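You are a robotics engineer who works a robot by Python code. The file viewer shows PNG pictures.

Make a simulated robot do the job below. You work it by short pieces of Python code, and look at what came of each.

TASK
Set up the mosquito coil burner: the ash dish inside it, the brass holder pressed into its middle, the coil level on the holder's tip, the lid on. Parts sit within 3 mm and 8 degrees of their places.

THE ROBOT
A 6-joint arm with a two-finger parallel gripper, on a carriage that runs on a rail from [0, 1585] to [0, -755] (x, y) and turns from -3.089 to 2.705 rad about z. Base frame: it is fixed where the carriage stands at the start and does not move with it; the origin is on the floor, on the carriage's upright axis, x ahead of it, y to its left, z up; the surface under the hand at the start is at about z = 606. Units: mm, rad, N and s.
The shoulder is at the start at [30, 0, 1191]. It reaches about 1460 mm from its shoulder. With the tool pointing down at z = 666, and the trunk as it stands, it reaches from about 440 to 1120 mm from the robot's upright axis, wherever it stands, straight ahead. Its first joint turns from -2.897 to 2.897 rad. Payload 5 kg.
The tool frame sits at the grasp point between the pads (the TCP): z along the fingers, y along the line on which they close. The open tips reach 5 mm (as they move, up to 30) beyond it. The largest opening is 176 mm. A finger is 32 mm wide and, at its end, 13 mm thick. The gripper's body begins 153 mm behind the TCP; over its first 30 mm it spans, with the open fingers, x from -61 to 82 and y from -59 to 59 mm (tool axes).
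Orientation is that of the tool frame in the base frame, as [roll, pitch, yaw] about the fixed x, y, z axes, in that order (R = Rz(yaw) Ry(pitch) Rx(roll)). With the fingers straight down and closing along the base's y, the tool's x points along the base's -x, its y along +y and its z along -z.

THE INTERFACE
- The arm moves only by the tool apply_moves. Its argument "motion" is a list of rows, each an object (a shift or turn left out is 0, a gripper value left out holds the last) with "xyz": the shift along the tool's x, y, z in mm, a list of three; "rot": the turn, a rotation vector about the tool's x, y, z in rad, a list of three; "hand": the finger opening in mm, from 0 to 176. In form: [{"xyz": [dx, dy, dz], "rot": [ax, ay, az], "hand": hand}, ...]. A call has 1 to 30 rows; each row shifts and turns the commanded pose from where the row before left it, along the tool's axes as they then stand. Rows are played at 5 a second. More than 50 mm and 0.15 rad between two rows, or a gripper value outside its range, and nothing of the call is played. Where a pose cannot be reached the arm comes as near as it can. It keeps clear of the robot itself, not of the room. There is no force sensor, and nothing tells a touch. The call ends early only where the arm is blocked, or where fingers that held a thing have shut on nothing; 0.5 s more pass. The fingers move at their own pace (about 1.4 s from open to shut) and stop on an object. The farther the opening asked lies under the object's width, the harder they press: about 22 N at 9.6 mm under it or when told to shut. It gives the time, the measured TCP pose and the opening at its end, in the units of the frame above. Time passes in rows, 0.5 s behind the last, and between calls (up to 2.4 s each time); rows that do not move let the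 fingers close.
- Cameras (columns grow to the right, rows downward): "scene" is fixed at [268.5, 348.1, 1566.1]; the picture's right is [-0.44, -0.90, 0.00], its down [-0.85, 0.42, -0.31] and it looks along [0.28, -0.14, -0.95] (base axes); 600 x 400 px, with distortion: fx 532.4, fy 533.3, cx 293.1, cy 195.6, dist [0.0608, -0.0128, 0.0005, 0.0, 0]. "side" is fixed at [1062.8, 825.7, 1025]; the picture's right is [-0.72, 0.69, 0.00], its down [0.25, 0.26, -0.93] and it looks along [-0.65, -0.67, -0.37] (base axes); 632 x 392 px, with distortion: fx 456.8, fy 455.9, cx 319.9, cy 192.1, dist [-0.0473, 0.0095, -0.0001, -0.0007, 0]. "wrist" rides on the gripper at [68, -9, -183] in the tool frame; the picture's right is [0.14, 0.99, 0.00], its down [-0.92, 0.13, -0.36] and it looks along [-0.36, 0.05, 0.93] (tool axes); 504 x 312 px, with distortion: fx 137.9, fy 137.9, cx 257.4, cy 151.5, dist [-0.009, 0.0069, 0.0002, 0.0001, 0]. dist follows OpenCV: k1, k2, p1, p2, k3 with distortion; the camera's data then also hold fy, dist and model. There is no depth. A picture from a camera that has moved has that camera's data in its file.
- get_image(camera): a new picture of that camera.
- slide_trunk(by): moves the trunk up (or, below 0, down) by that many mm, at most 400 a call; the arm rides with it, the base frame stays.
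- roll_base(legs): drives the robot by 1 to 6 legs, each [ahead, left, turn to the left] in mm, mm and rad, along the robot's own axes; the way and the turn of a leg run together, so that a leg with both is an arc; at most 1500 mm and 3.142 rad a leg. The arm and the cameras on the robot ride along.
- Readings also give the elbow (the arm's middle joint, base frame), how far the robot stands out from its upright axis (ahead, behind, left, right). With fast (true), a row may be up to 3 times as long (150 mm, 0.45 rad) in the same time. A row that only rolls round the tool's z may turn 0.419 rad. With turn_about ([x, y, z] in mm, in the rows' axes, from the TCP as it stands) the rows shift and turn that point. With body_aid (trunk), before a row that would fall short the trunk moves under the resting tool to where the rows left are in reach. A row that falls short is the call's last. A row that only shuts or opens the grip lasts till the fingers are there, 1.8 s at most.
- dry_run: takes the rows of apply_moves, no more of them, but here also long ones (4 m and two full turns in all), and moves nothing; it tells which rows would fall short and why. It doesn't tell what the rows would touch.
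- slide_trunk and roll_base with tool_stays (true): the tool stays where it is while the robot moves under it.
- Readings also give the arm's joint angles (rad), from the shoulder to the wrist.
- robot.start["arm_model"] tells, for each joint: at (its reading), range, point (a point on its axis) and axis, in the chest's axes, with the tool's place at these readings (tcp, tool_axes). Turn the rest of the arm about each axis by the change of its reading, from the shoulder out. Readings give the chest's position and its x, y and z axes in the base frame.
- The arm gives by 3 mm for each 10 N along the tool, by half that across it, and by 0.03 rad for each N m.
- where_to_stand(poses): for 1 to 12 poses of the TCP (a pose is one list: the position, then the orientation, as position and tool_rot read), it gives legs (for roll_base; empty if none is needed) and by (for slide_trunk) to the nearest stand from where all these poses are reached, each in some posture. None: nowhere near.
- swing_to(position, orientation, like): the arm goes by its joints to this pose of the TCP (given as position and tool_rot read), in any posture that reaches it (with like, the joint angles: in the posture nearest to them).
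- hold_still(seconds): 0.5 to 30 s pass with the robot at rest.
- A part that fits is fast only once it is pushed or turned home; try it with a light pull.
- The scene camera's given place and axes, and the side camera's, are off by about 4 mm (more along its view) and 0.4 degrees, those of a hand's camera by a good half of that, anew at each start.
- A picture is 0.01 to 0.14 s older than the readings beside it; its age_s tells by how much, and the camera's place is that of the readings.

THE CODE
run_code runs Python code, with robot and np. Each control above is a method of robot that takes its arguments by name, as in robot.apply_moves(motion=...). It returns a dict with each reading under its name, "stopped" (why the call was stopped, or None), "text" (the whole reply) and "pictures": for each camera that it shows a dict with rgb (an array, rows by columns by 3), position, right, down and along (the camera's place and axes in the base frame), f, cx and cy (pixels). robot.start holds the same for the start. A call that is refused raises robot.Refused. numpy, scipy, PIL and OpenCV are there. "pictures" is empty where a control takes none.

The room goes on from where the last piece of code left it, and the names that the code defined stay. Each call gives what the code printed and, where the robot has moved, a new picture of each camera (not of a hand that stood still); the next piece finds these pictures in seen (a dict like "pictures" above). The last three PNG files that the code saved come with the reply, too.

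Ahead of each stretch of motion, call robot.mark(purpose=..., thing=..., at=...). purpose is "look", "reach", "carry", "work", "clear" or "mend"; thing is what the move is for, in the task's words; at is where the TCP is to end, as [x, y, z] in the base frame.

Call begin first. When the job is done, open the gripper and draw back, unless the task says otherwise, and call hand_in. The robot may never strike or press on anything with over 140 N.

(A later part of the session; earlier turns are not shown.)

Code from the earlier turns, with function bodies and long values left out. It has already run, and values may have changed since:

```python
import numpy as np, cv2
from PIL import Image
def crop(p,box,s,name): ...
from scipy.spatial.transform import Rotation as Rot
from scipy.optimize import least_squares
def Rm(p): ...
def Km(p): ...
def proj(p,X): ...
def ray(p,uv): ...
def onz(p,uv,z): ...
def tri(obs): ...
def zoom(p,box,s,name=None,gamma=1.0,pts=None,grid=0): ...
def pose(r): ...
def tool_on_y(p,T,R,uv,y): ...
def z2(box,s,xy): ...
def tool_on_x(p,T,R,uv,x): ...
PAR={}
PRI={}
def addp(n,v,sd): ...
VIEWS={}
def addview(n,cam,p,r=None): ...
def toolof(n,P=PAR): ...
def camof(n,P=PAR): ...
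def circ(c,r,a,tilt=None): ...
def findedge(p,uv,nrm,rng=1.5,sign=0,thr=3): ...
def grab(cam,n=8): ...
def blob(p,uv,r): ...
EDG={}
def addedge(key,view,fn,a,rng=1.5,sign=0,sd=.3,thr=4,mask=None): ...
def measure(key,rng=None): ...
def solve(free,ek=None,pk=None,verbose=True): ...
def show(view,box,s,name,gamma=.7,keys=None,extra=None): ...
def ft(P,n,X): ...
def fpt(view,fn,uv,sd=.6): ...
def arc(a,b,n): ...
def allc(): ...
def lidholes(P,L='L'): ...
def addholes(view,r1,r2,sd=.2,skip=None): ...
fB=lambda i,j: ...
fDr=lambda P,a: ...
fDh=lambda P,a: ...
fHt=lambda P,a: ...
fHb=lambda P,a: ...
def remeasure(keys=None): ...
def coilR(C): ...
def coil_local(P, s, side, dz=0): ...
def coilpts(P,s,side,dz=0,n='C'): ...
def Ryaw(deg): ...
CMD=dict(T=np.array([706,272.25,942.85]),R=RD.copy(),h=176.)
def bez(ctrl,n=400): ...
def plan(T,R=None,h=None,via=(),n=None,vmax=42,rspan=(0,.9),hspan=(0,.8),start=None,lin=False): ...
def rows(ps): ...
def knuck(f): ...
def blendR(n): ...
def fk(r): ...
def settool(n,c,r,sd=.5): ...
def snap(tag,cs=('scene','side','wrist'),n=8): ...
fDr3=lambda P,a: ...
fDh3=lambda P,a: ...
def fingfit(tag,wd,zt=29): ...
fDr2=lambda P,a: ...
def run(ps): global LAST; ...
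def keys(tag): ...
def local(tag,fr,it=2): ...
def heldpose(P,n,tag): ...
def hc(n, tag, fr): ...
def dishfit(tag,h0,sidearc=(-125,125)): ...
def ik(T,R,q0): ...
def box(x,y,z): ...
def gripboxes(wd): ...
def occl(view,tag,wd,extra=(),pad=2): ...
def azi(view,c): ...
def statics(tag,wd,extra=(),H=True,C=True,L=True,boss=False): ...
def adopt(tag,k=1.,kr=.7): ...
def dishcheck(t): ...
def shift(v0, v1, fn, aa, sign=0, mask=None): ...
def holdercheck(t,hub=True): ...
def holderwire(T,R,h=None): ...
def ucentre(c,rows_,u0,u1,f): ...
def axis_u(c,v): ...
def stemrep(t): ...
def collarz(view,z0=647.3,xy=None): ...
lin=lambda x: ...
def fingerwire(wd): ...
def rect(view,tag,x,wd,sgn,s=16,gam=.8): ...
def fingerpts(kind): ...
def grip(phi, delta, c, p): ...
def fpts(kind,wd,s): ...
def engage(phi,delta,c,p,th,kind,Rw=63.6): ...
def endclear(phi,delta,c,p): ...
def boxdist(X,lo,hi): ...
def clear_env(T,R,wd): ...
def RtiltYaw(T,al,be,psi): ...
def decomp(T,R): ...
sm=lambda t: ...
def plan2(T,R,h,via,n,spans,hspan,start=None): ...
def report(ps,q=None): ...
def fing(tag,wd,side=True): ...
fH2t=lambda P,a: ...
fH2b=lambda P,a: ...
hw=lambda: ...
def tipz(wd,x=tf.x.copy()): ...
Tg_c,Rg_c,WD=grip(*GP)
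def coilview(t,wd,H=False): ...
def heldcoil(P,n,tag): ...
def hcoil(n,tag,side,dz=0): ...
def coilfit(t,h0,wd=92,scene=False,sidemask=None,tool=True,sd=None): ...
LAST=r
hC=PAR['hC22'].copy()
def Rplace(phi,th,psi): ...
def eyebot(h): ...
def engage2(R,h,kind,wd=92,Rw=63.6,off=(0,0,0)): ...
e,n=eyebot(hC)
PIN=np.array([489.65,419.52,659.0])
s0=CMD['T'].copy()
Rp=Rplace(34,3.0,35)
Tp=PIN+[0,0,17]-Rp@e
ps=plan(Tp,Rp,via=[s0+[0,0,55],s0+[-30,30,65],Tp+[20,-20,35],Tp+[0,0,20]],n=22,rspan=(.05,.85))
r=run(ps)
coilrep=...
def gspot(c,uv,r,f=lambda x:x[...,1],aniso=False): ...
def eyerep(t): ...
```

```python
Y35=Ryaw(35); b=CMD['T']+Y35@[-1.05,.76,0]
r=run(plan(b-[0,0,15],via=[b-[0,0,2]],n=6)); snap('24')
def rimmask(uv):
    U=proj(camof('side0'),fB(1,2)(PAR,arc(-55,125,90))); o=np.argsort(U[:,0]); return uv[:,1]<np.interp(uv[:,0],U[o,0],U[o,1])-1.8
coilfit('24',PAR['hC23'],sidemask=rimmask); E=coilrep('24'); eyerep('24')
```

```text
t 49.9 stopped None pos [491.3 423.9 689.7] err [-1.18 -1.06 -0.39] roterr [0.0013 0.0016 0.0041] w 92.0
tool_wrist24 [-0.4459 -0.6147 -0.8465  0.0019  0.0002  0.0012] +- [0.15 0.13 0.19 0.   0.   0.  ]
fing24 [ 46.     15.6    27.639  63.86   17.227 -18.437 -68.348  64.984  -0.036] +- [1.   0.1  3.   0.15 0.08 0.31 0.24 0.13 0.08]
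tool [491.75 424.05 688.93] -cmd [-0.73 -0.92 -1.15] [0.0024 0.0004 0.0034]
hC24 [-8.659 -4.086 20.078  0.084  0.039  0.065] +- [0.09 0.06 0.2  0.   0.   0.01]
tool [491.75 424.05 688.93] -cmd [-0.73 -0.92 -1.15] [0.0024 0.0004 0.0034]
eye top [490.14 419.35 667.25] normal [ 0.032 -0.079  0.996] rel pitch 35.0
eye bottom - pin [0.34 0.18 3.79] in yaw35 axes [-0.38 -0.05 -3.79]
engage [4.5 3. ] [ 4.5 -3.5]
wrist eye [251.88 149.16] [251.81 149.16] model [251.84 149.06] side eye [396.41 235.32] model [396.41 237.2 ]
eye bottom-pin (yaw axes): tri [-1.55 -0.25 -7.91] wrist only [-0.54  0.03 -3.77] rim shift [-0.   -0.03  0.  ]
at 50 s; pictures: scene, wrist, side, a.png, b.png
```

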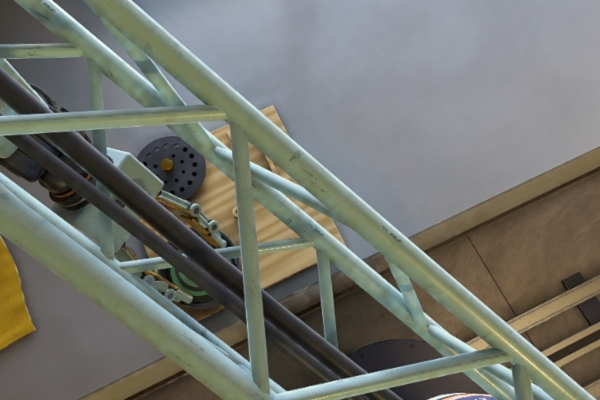

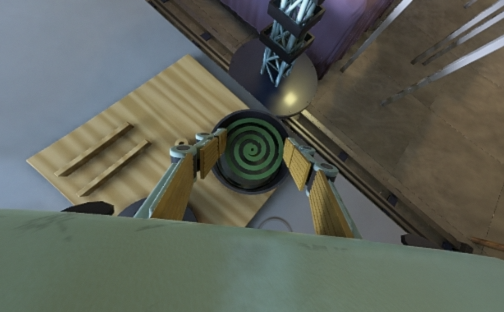

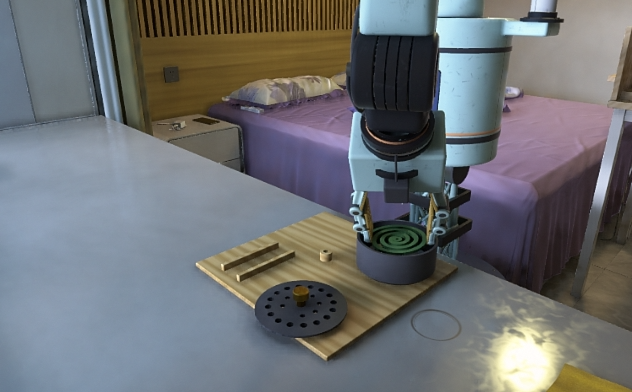

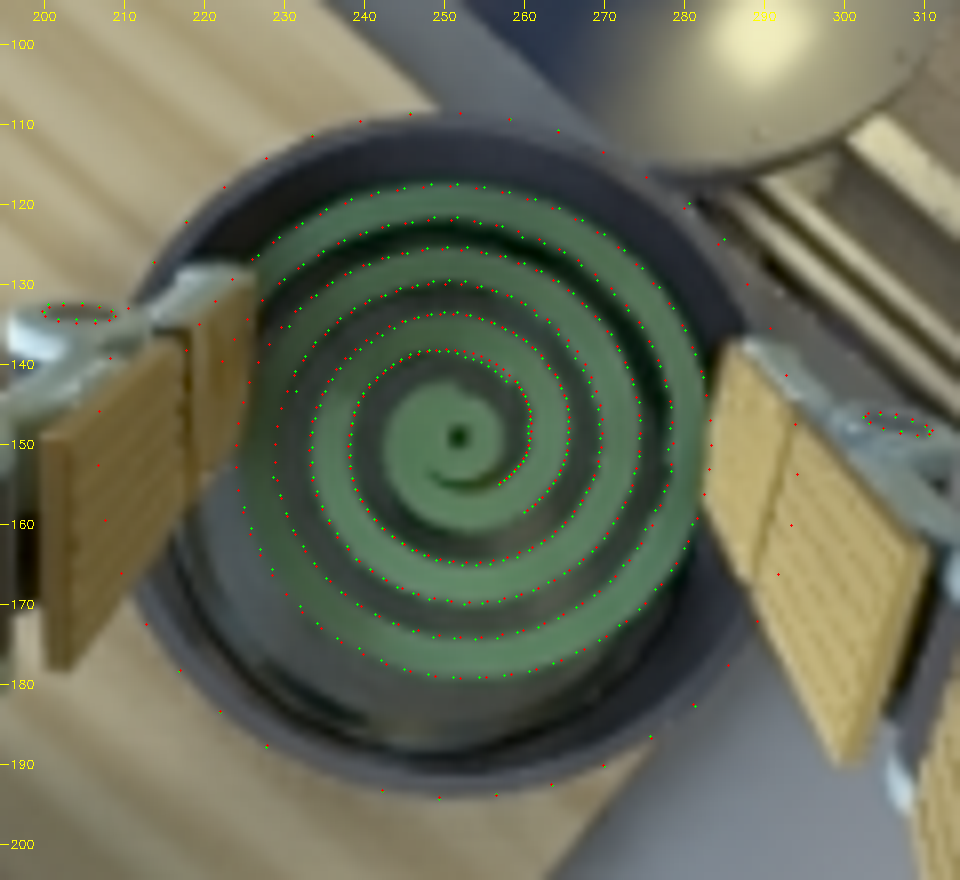

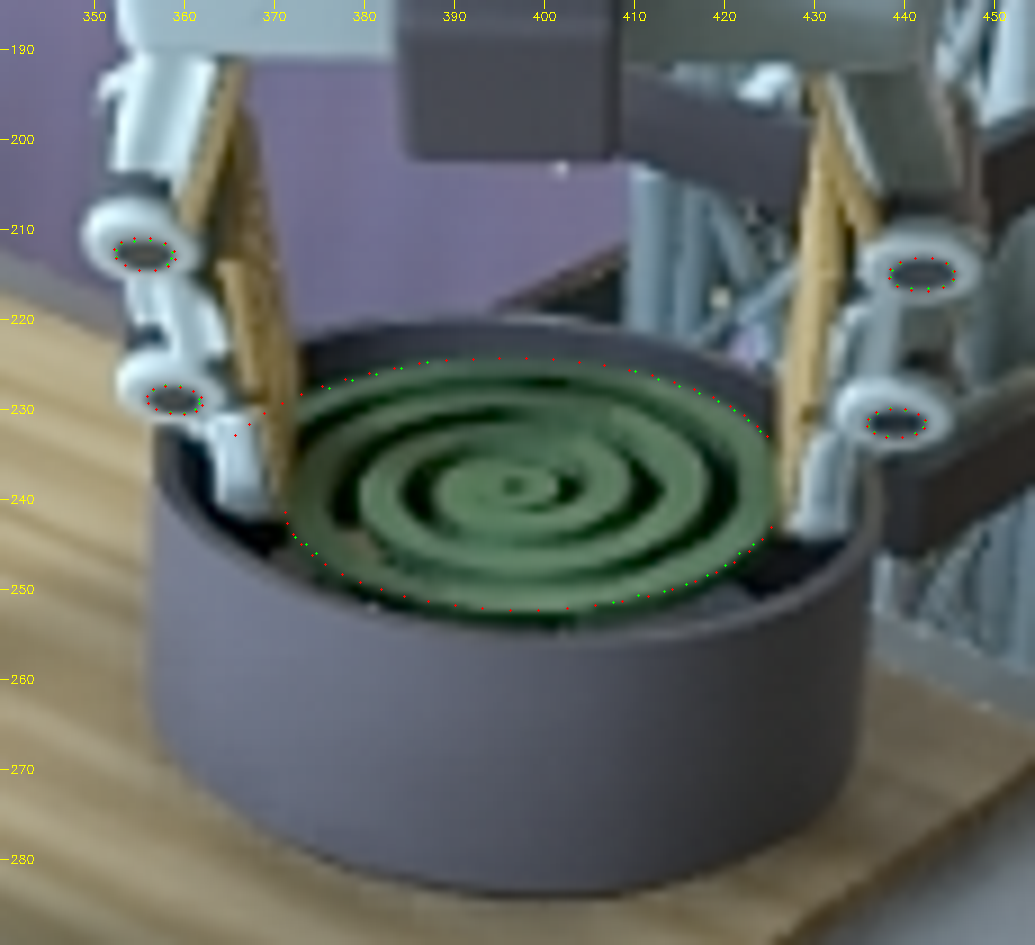

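```python
def coilquick(t,h=None):
    n='hC'+t; addp(n,PAR['hC23'] if h is None else h,np.array([2,2,2,.1,.1,.03]))
    for k in list(EDG):
        if k[0] in('C','Cb') and k[-1] in('side'+t,'wrist'+t): del EDG[k]
    settool('wrist'+t,VIEWS['wrist'+t]['cmd'],LAST,1.5); PRI['tool_wrist'+t][1][3:]=.003
    wd=LAST['width']; fing(t,wd); statics(t,wd,H=False,C=False)
    v='wrist'+t; c=camof(v)
    local(t,['tool_wrist'+t,'fing'+t]); eyerep(t)
    T,R=toolof(v); e_,n_=eyebot(PAR[n]); E=T+R@e_; off=np.r_[(E-PIN)[:2],0]
    print('rigid: eye bottom-pin',(Y35.T@(E-PIN)).round(2),'engage',engage2(R,PAR[n],'V',off=off),engage2(R,PAR[n],'X',off=off))
    ex=np.vstack([hcoil(n,t,1)(PAR,np.linspace(0,15,150)),heldcoil(PAR,n,t)[0]])
    show(v,(205,105,300,198),10,'a.png',extra=ex); show('side'+t,(348,205,448,270),11,'b.png',extra=ex)
    print('burner shift',shift('side0','side'+t,fB(0,6),arc(-50,120,40)))
coilquick('24')
```

```text
tool_wrist24 [-0.4602 -0.6301 -0.8745  0.002   0.0001  0.0012] +- [0.15 0.13 0.19 0.   0.   0.  ]
fing24 [ 46.     15.6    27.639  63.859  17.227 -18.451 -68.35   64.984  -0.035] +- [1.   0.1  3.   0.15 0.08 0.31 0.24 0.13 0.08]
tool [491.74 424.03 688.9 ] -cmd [-0.75 -0.93 -1.18] [0.0025 0.0002 0.0035]
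wrist eye [251.88 149.17] [251.83 149.13] model [251.83 149.3 ] side eye [396.62 238.55] model [396.43 238.32]
eye bottom-pin (yaw axes): tri [ 0.39  0.38 -0.96] wrist only [ 0.24  0.21 -1.58] rim shift [ 0.01 -0.02  0.  ]
rigid: eye bottom-pin [ 0.01  0.15 -1.61] engage [6.7 5.2] [ 6.7 -1.4]
burner shift (array([ 0.14, -0.22]), np.int64(38))
at 50 s; pictures: a.png, b.png
```

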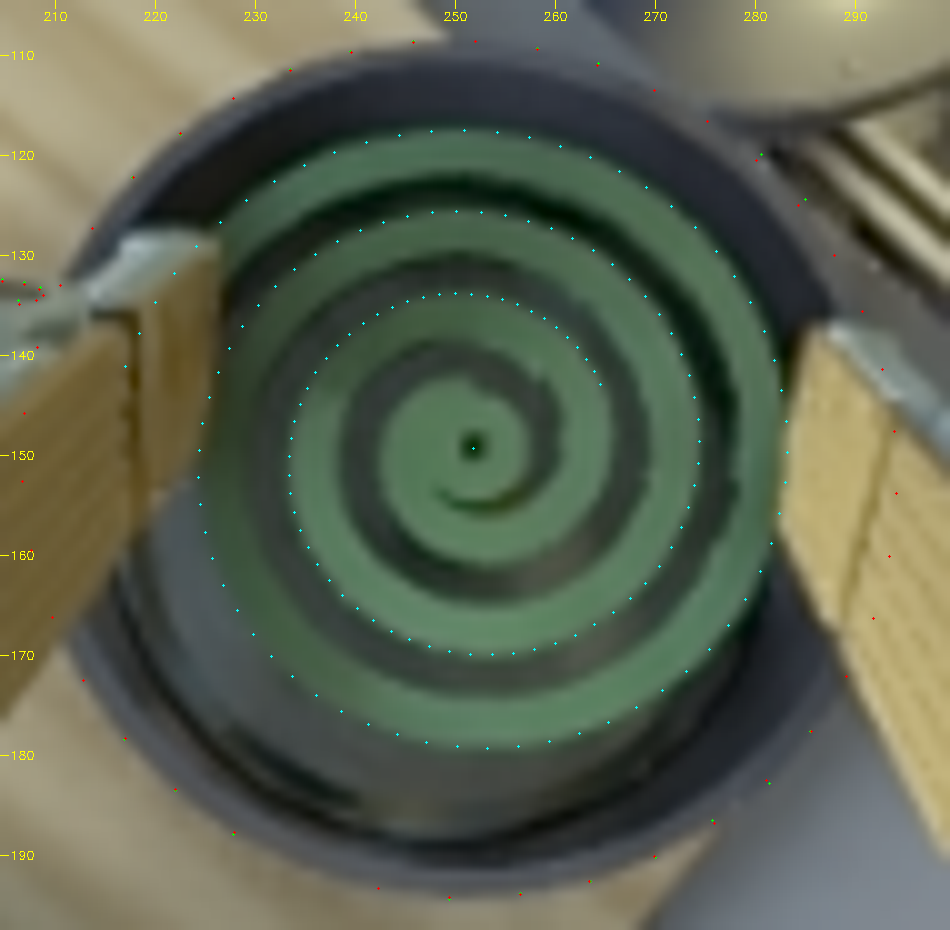

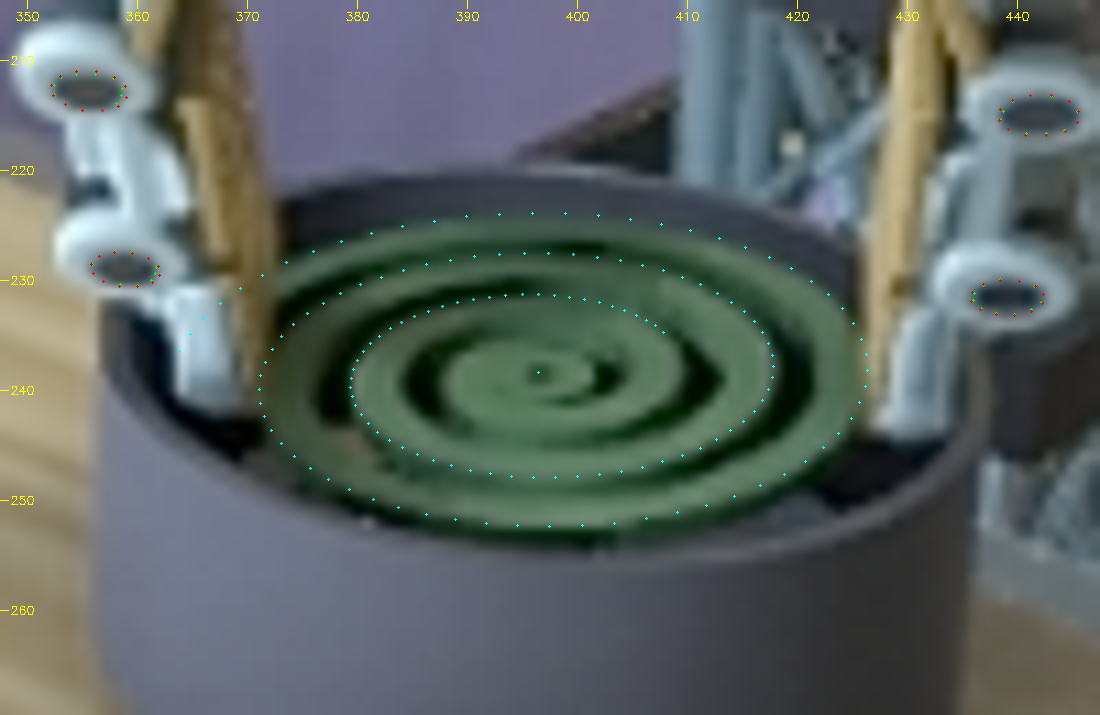

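```python
b=CMD['T']+Y35@[-.2,-.15,0]
r=run(plan(b-[0,0,6.2],via=[b-[0,0,.5]],n=5)); snap('25'); coilquick('25')
Image.fromarray(np.vstack([np.hstack([zoom(camof('wrist'+t),(242,139,262,159),22,None,.7) for t in('24','25')]),np.hstack([zoom(camof('side'+t),(386,230,406,250),22,None,.7) for t in('24','25')])])).save('c.png')
```

```text
t 51.2 stopped None pos [492.9 423.2 683.3] err [ 0.17 -1.75 -0.59] roterr [ 0.0031 -0.0021  0.0016] w 92.0
tool_wrist25 [-0.6118 -0.4993 -0.2852  0.0037 -0.0024  0.0014] +- [0.15 0.13 0.18 0.   0.   0.  ]
fing25 [ 46.     15.6    27.639  63.867  17.233 -18.602 -68.333  65.045  -0.008] +- [1.   0.1  3.   0.14 0.08 0.31 0.23 0.13 0.08]
tool [491.99 424.07 683.12] -cmd [-0.74 -0.88 -0.77] [ 0.0044 -0.003   0.0029]
wrist eye [251.82 149.15] [251.88 149.15] model [251.83 149.3 ] side eye [396.35 241.22] model [396.14 241.44]
eye bottom-pin (yaw axes): tri [-0.15  0.17  3.89] wrist only [-0.08  0.    4.23] rim shift [0.04 0.02 0.  ]
rigid: eye bottom-pin [-0.33  0.04  4.2 ] engage [6.3 5.7] [ 6.3 -0.3]
burner shift (array([ 0.12, -0.21]), np.int64(38))
at 51 s; pictures: scene, wrist, side, a.png, b.png, c.png
```

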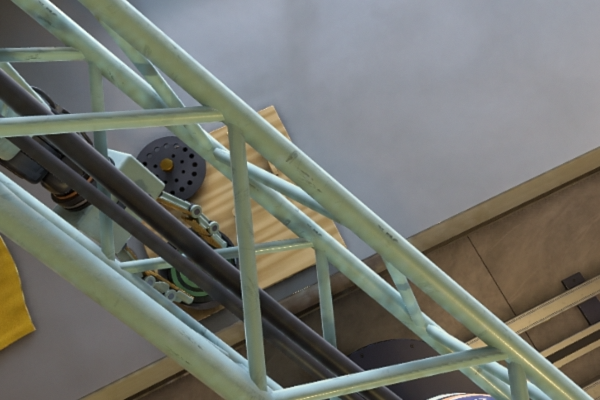

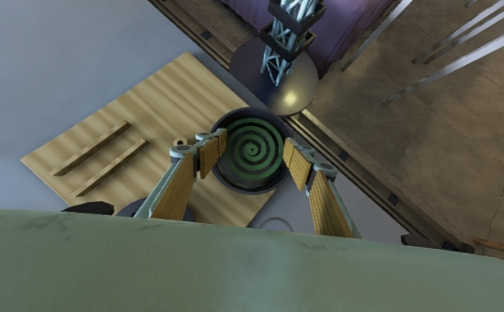

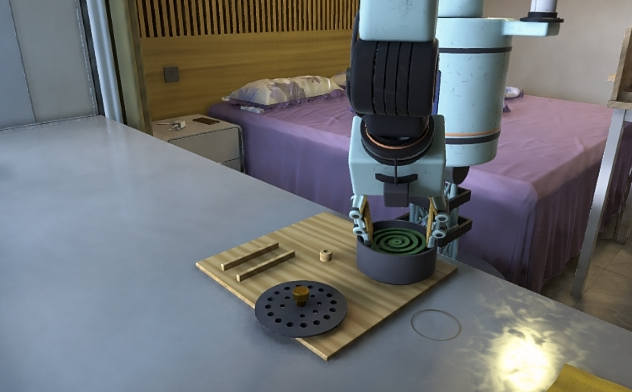

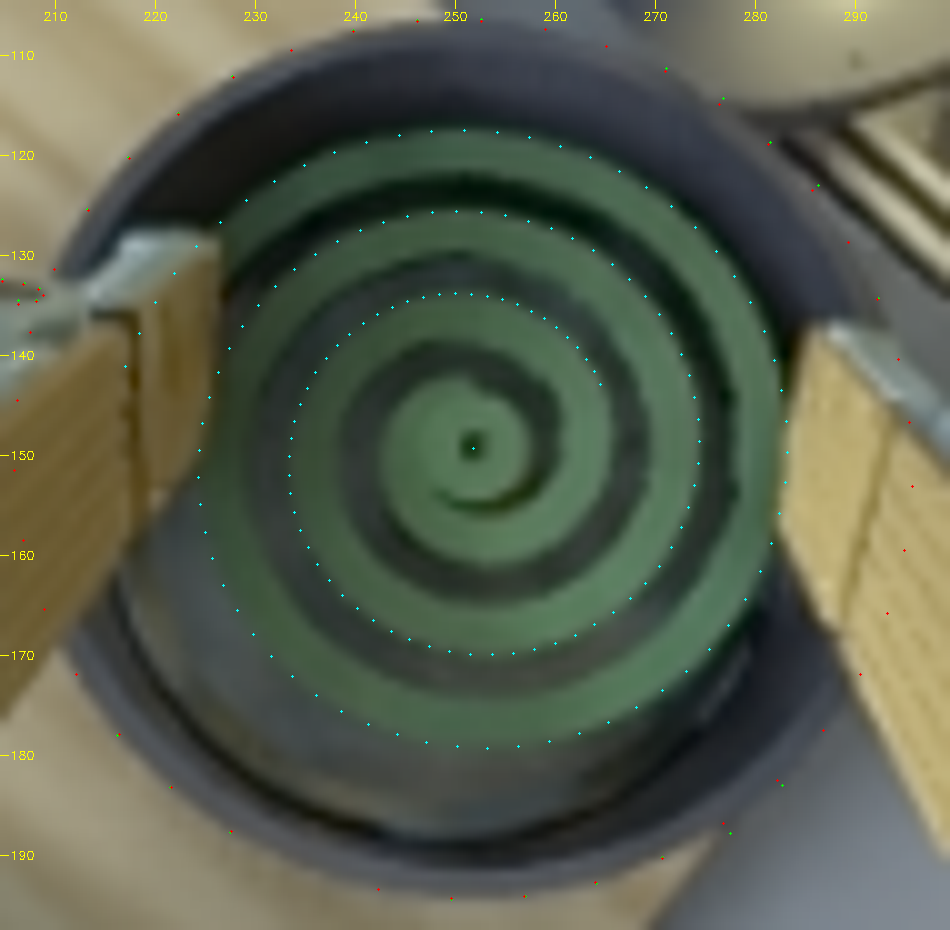

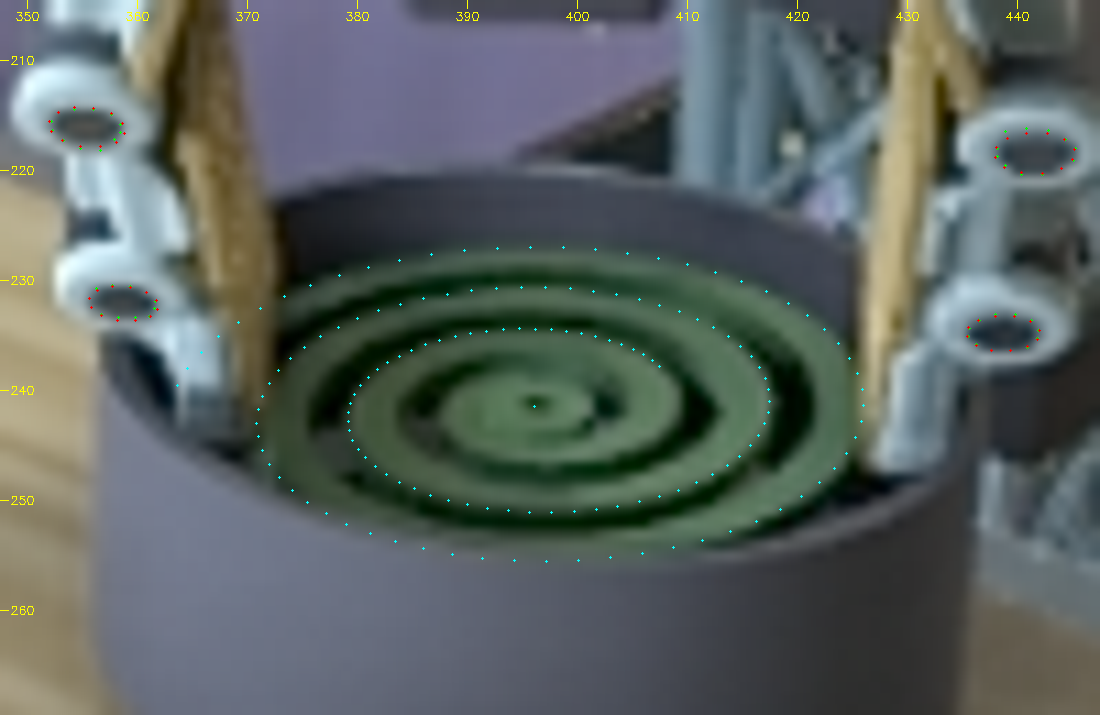

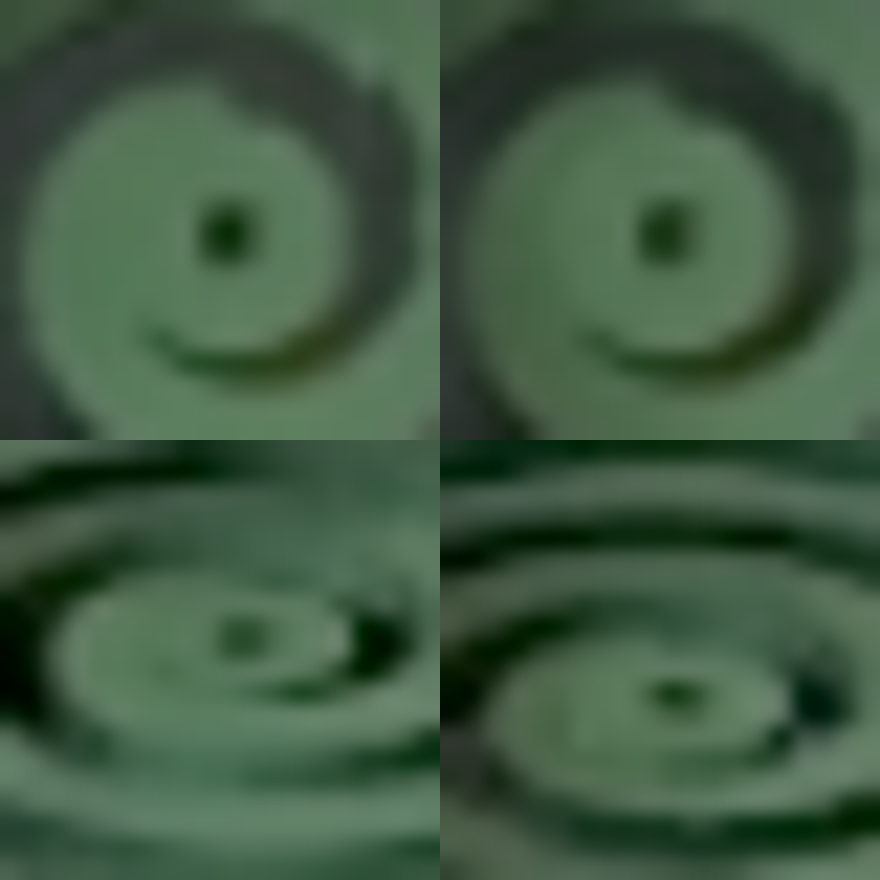

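```python
r=run(plan(CMD['T']-[0,0,2.6],n=3)); snap('26'); coilquick('26')
Image.fromarray(np.vstack([np.hstack([zoom(camof('wrist'+t),(242,139,262,159),22,None,.7) for t in('25','26')]),np.hstack([zoom(camof('side'+t),(386,230,406,250),22,None,.7) for t in('25','26')])])).save('c.png')
```

```text
t 52.2 stopped None pos [491.4 424.1 679.9] err [-1.33 -0.85 -1.39] roterr [ 0.0031 -0.0021  0.0016] w 92.0
tool_wrist26 [-0.3012 -0.4174 -0.4823  0.0047 -0.0004  0.0013] +- [0.14 0.12 0.17 0.   0.   0.  ]
fing26 [ 46.     15.6    27.639  63.811  17.251 -18.554 -68.376  65.016  -0.017] +- [1.   0.1  3.   0.15 0.08 0.31 0.23 0.13 0.08]
tool [492.17 424.25 680.38] -cmd [-0.56 -0.71 -0.91] [ 0.0053 -0.0014  0.003 ]
wrist eye [251.71 149.69] [251.81 149.02] model [251.83 149.3 ] side eye [396.17 242.54] model [396.08 242.93]
eye bottom-pin (yaw axes): tri [-1.49  0.09  5.71] wrist only [-1.2   0.02  6.96] rim shift [0.03 0.   0.  ]
rigid: eye bottom-pin [-0.55  0.13  6.94] engage [6.2 5.8] [ 6.2 -0.8]
burner shift (array([ 0.13, -0.22]), np.int64(38))
at 52 s; pictures: scene, wrist, side, a.png, b.png, c.png
```

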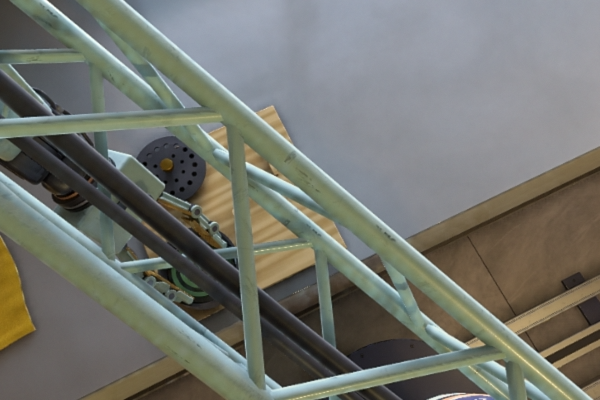

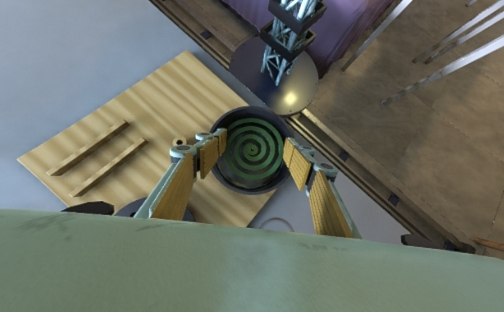

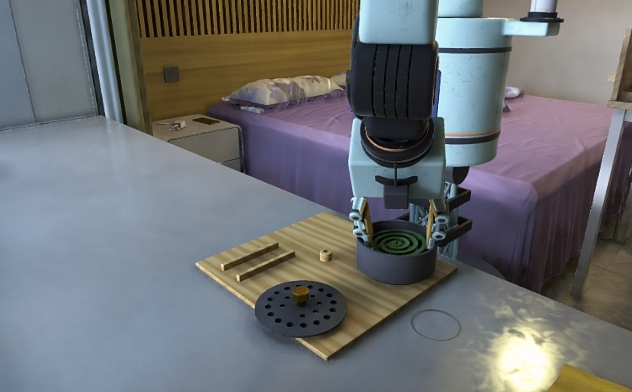

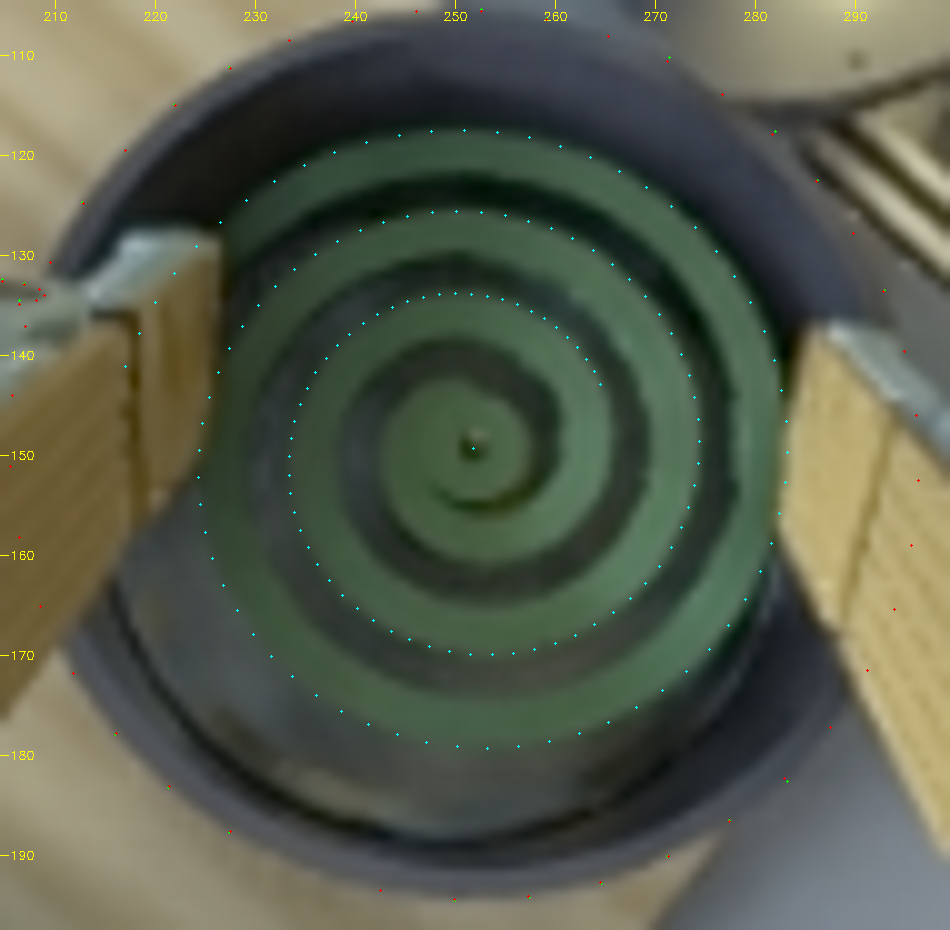

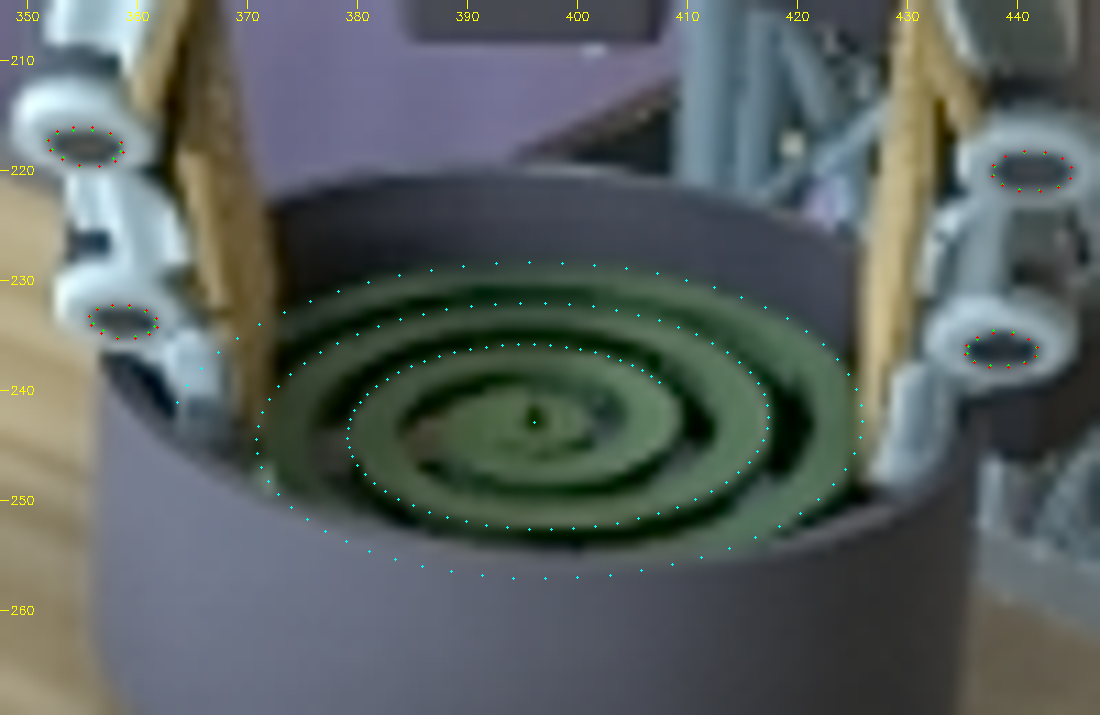

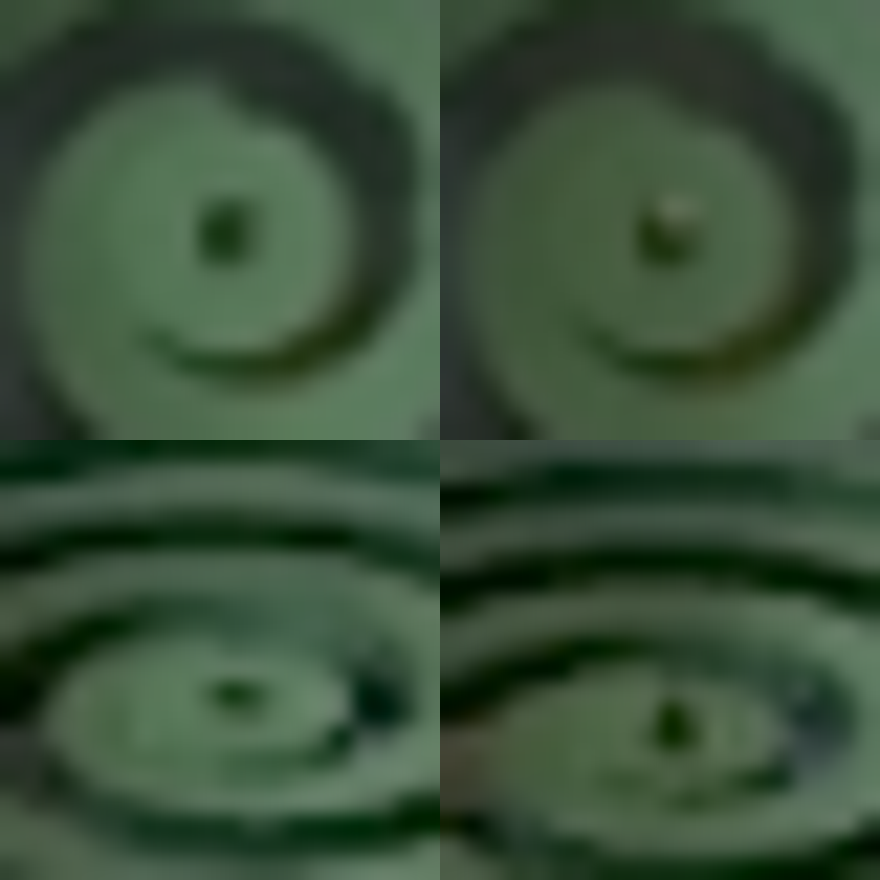

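```python
robot.mark(purpose='carry',thing='coil',at=[492.0,424.0,675.6])
r=run(plan(CMD['T']+Y35@[.4,-.1,5.0],n=4)); snap('27'); coilquick('27')
Image.fromarray(np.vstack([np.hstack([zoom(camof('wrist'+t),(242,139,262,159),22,None,.7) for t in('26','27')]),np.hstack([zoom(camof('side'+t),(386,232,406,252),22,None,.7) for t in('26','27')])])).save('c.png')
```

```text
t 53.2 stopped None pos [492.3 423.9 679. ] err [-0.16 -0.74  2.71] roterr [0.0047 0.0068 0.0071] w 92.0
tool_wrist27 [-0.0989 -0.2491  1.4733  0.0056  0.0007  0.0008] +- [0.14 0.12 0.17 0.   0.   0.  ]
fing27 [ 46.     15.6    27.639  63.88   17.252 -18.467 -68.352  65.042  -0.004] +- [1.   0.1  3.   0.14 0.08 0.31 0.23 0.13 0.08]
tool [492.19 424.19 678.81] -cmd [-0.27 -0.45  2.53] [0.0077 0.0033 0.0033]
wrist eye [251.73 149.67] [251.86 148.95] model [251.83 149.3 ] side eye [395.64 243.04] model [396.05 243.73]
eye bottom-pin (yaw axes): tri [-1.55 -0.29  6.67] wrist only [-1.09  0.12  8.53] rim shift [ 0.02 -0.06  0.  ]
rigid: eye bottom-pin [-0.47  0.2   8.5 ] engage [5.9 6.1] [ 5.9 -0.5]
burner shift (array([ 0.12, -0.12]), np.int64(38))
at 53 s; pictures: scene, wrist, side, a.png, b.png, c.png
```

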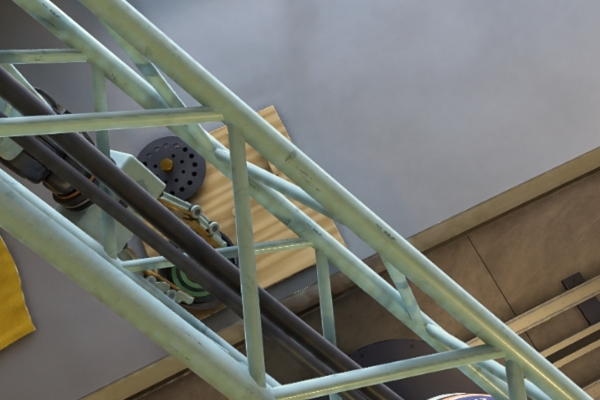

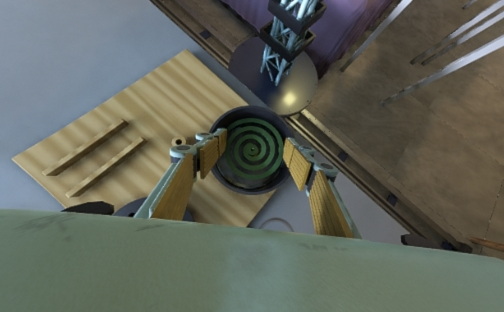

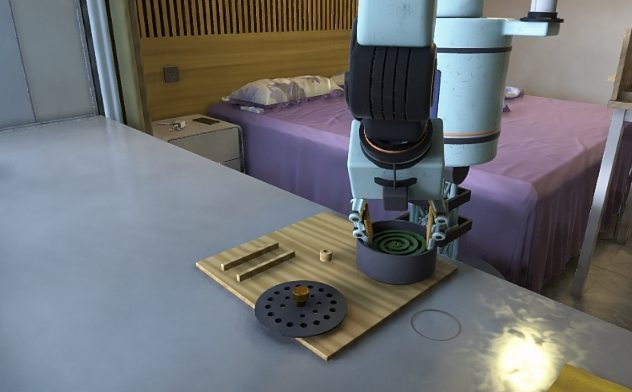

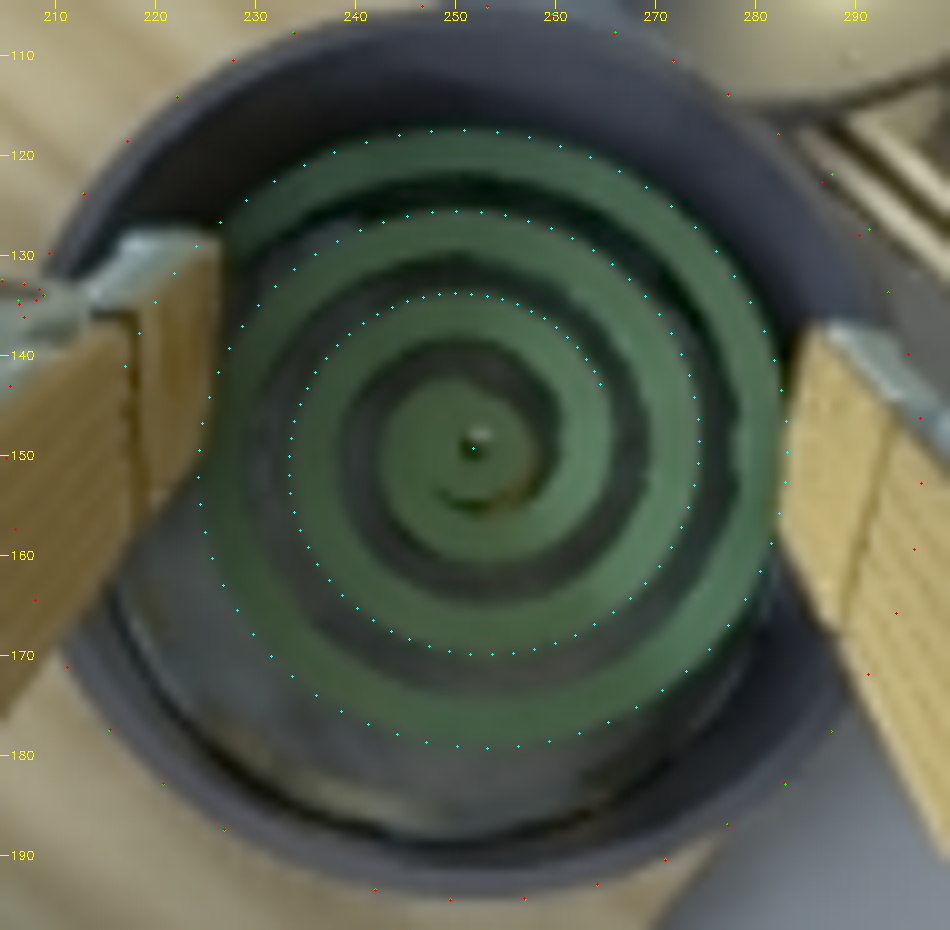

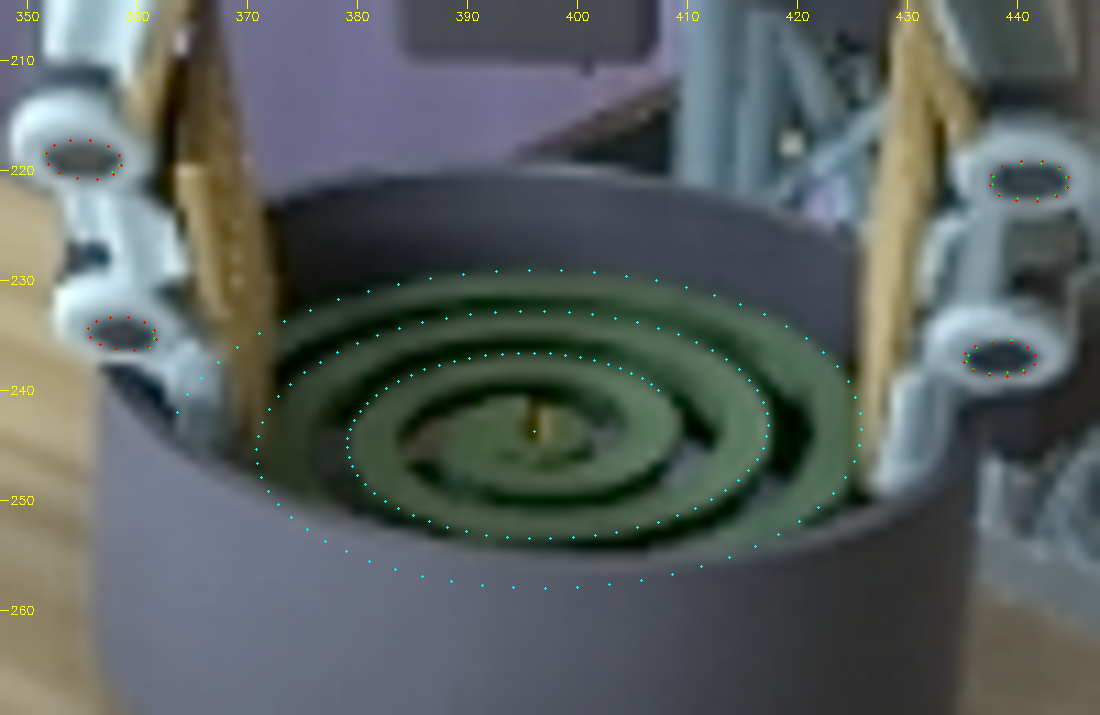

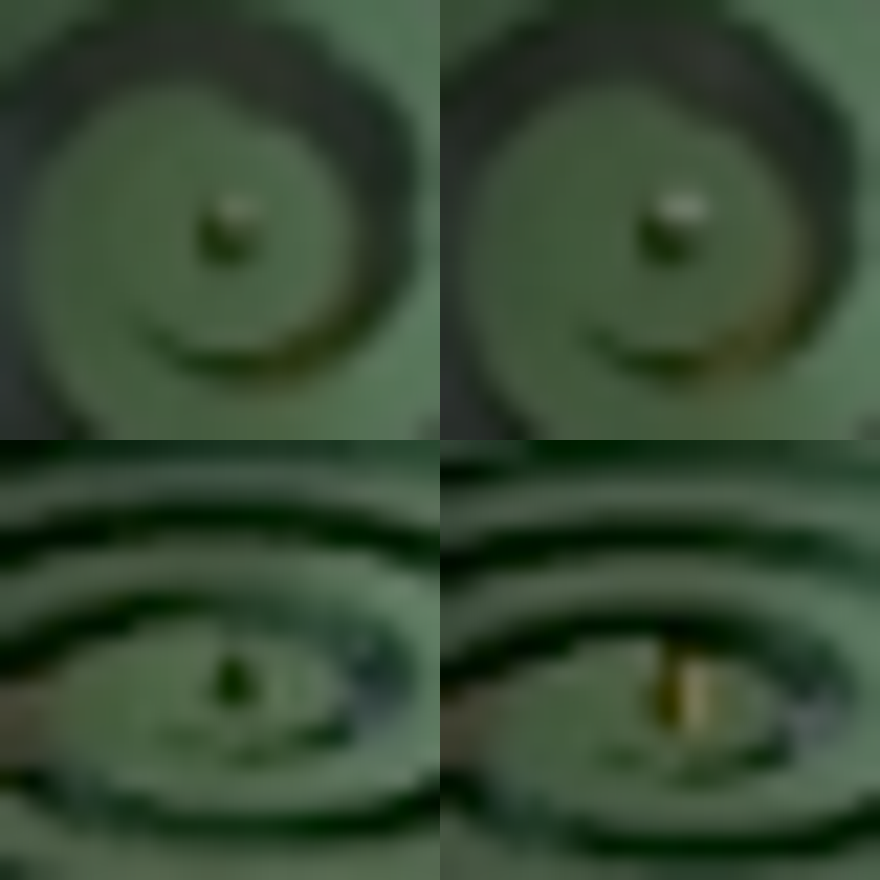

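```python
robot.mark(purpose='clear',thing='coil',at=[492.1,424.2,682])
b=CMD['T'].copy()
ps=plan(b+[0,0,3.6],n=2); ps.append(dict(ps[-1],h=94.2)); ps+=plan(b+[0,0,6.5],n=2,start=ps[-1])
r=run(ps); snap('28')
t='28'; settool('wrist'+t,CMD,LAST,1.5); PRI['tool_wrist'+t][1][3:]=.003; fing(t,r['width']); statics(t,r['width'],H=False,C=False); local(t,['tool_wrist'+t,'fing'+t])
o,Q=heldcoil(PAR,'hC27','27'); yawC=np.arctan2(Q[1,0],Q[0,0])
addp('C2',[*PIN[:2],651.8,0,0,yawC],np.array([2,2,3,.1,.1,.05]))
ex=coilpts(PAR,np.linspace(0,16,160),1,n='C2')
show('wrist28',(205,105,300,198),10,'a.png',extra=ex); show('side28',(348,205,448,270),11,'b.png',extra=ex)
print('burner shift',shift('side0','side'+t,fB(0,6),arc(-50,120,40)))
```

```text
t 54.5 stopped None pos [491.1 423.5 682.3] err [-1.36 -1.14 -0.49] roterr [ 0.0044 -0.001   0.0025] w 93.7
tool_wrist28 [ 0.1109 -0.6217 -1.2177  0.0027  0.0014  0.001 ] +- [0.15 0.13 0.18 0.   0.   0.  ]
fing28 [ 46.85   15.6    27.434  64.786  17.234 -18.593 -68.644  65.967  -0.002] +- [1.   0.1  3.   0.14 0.08 0.31 0.23 0.14 0.08]
tool [491.79 423.92 681.41] -cmd [-0.67 -0.72 -1.37] [0.0046 0.0006 0.0026]
burner shift (array([ 0.21, -0.16]), np.int64(38))
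at 55 s; pictures: scene, wrist, side, a.png, b.png
```

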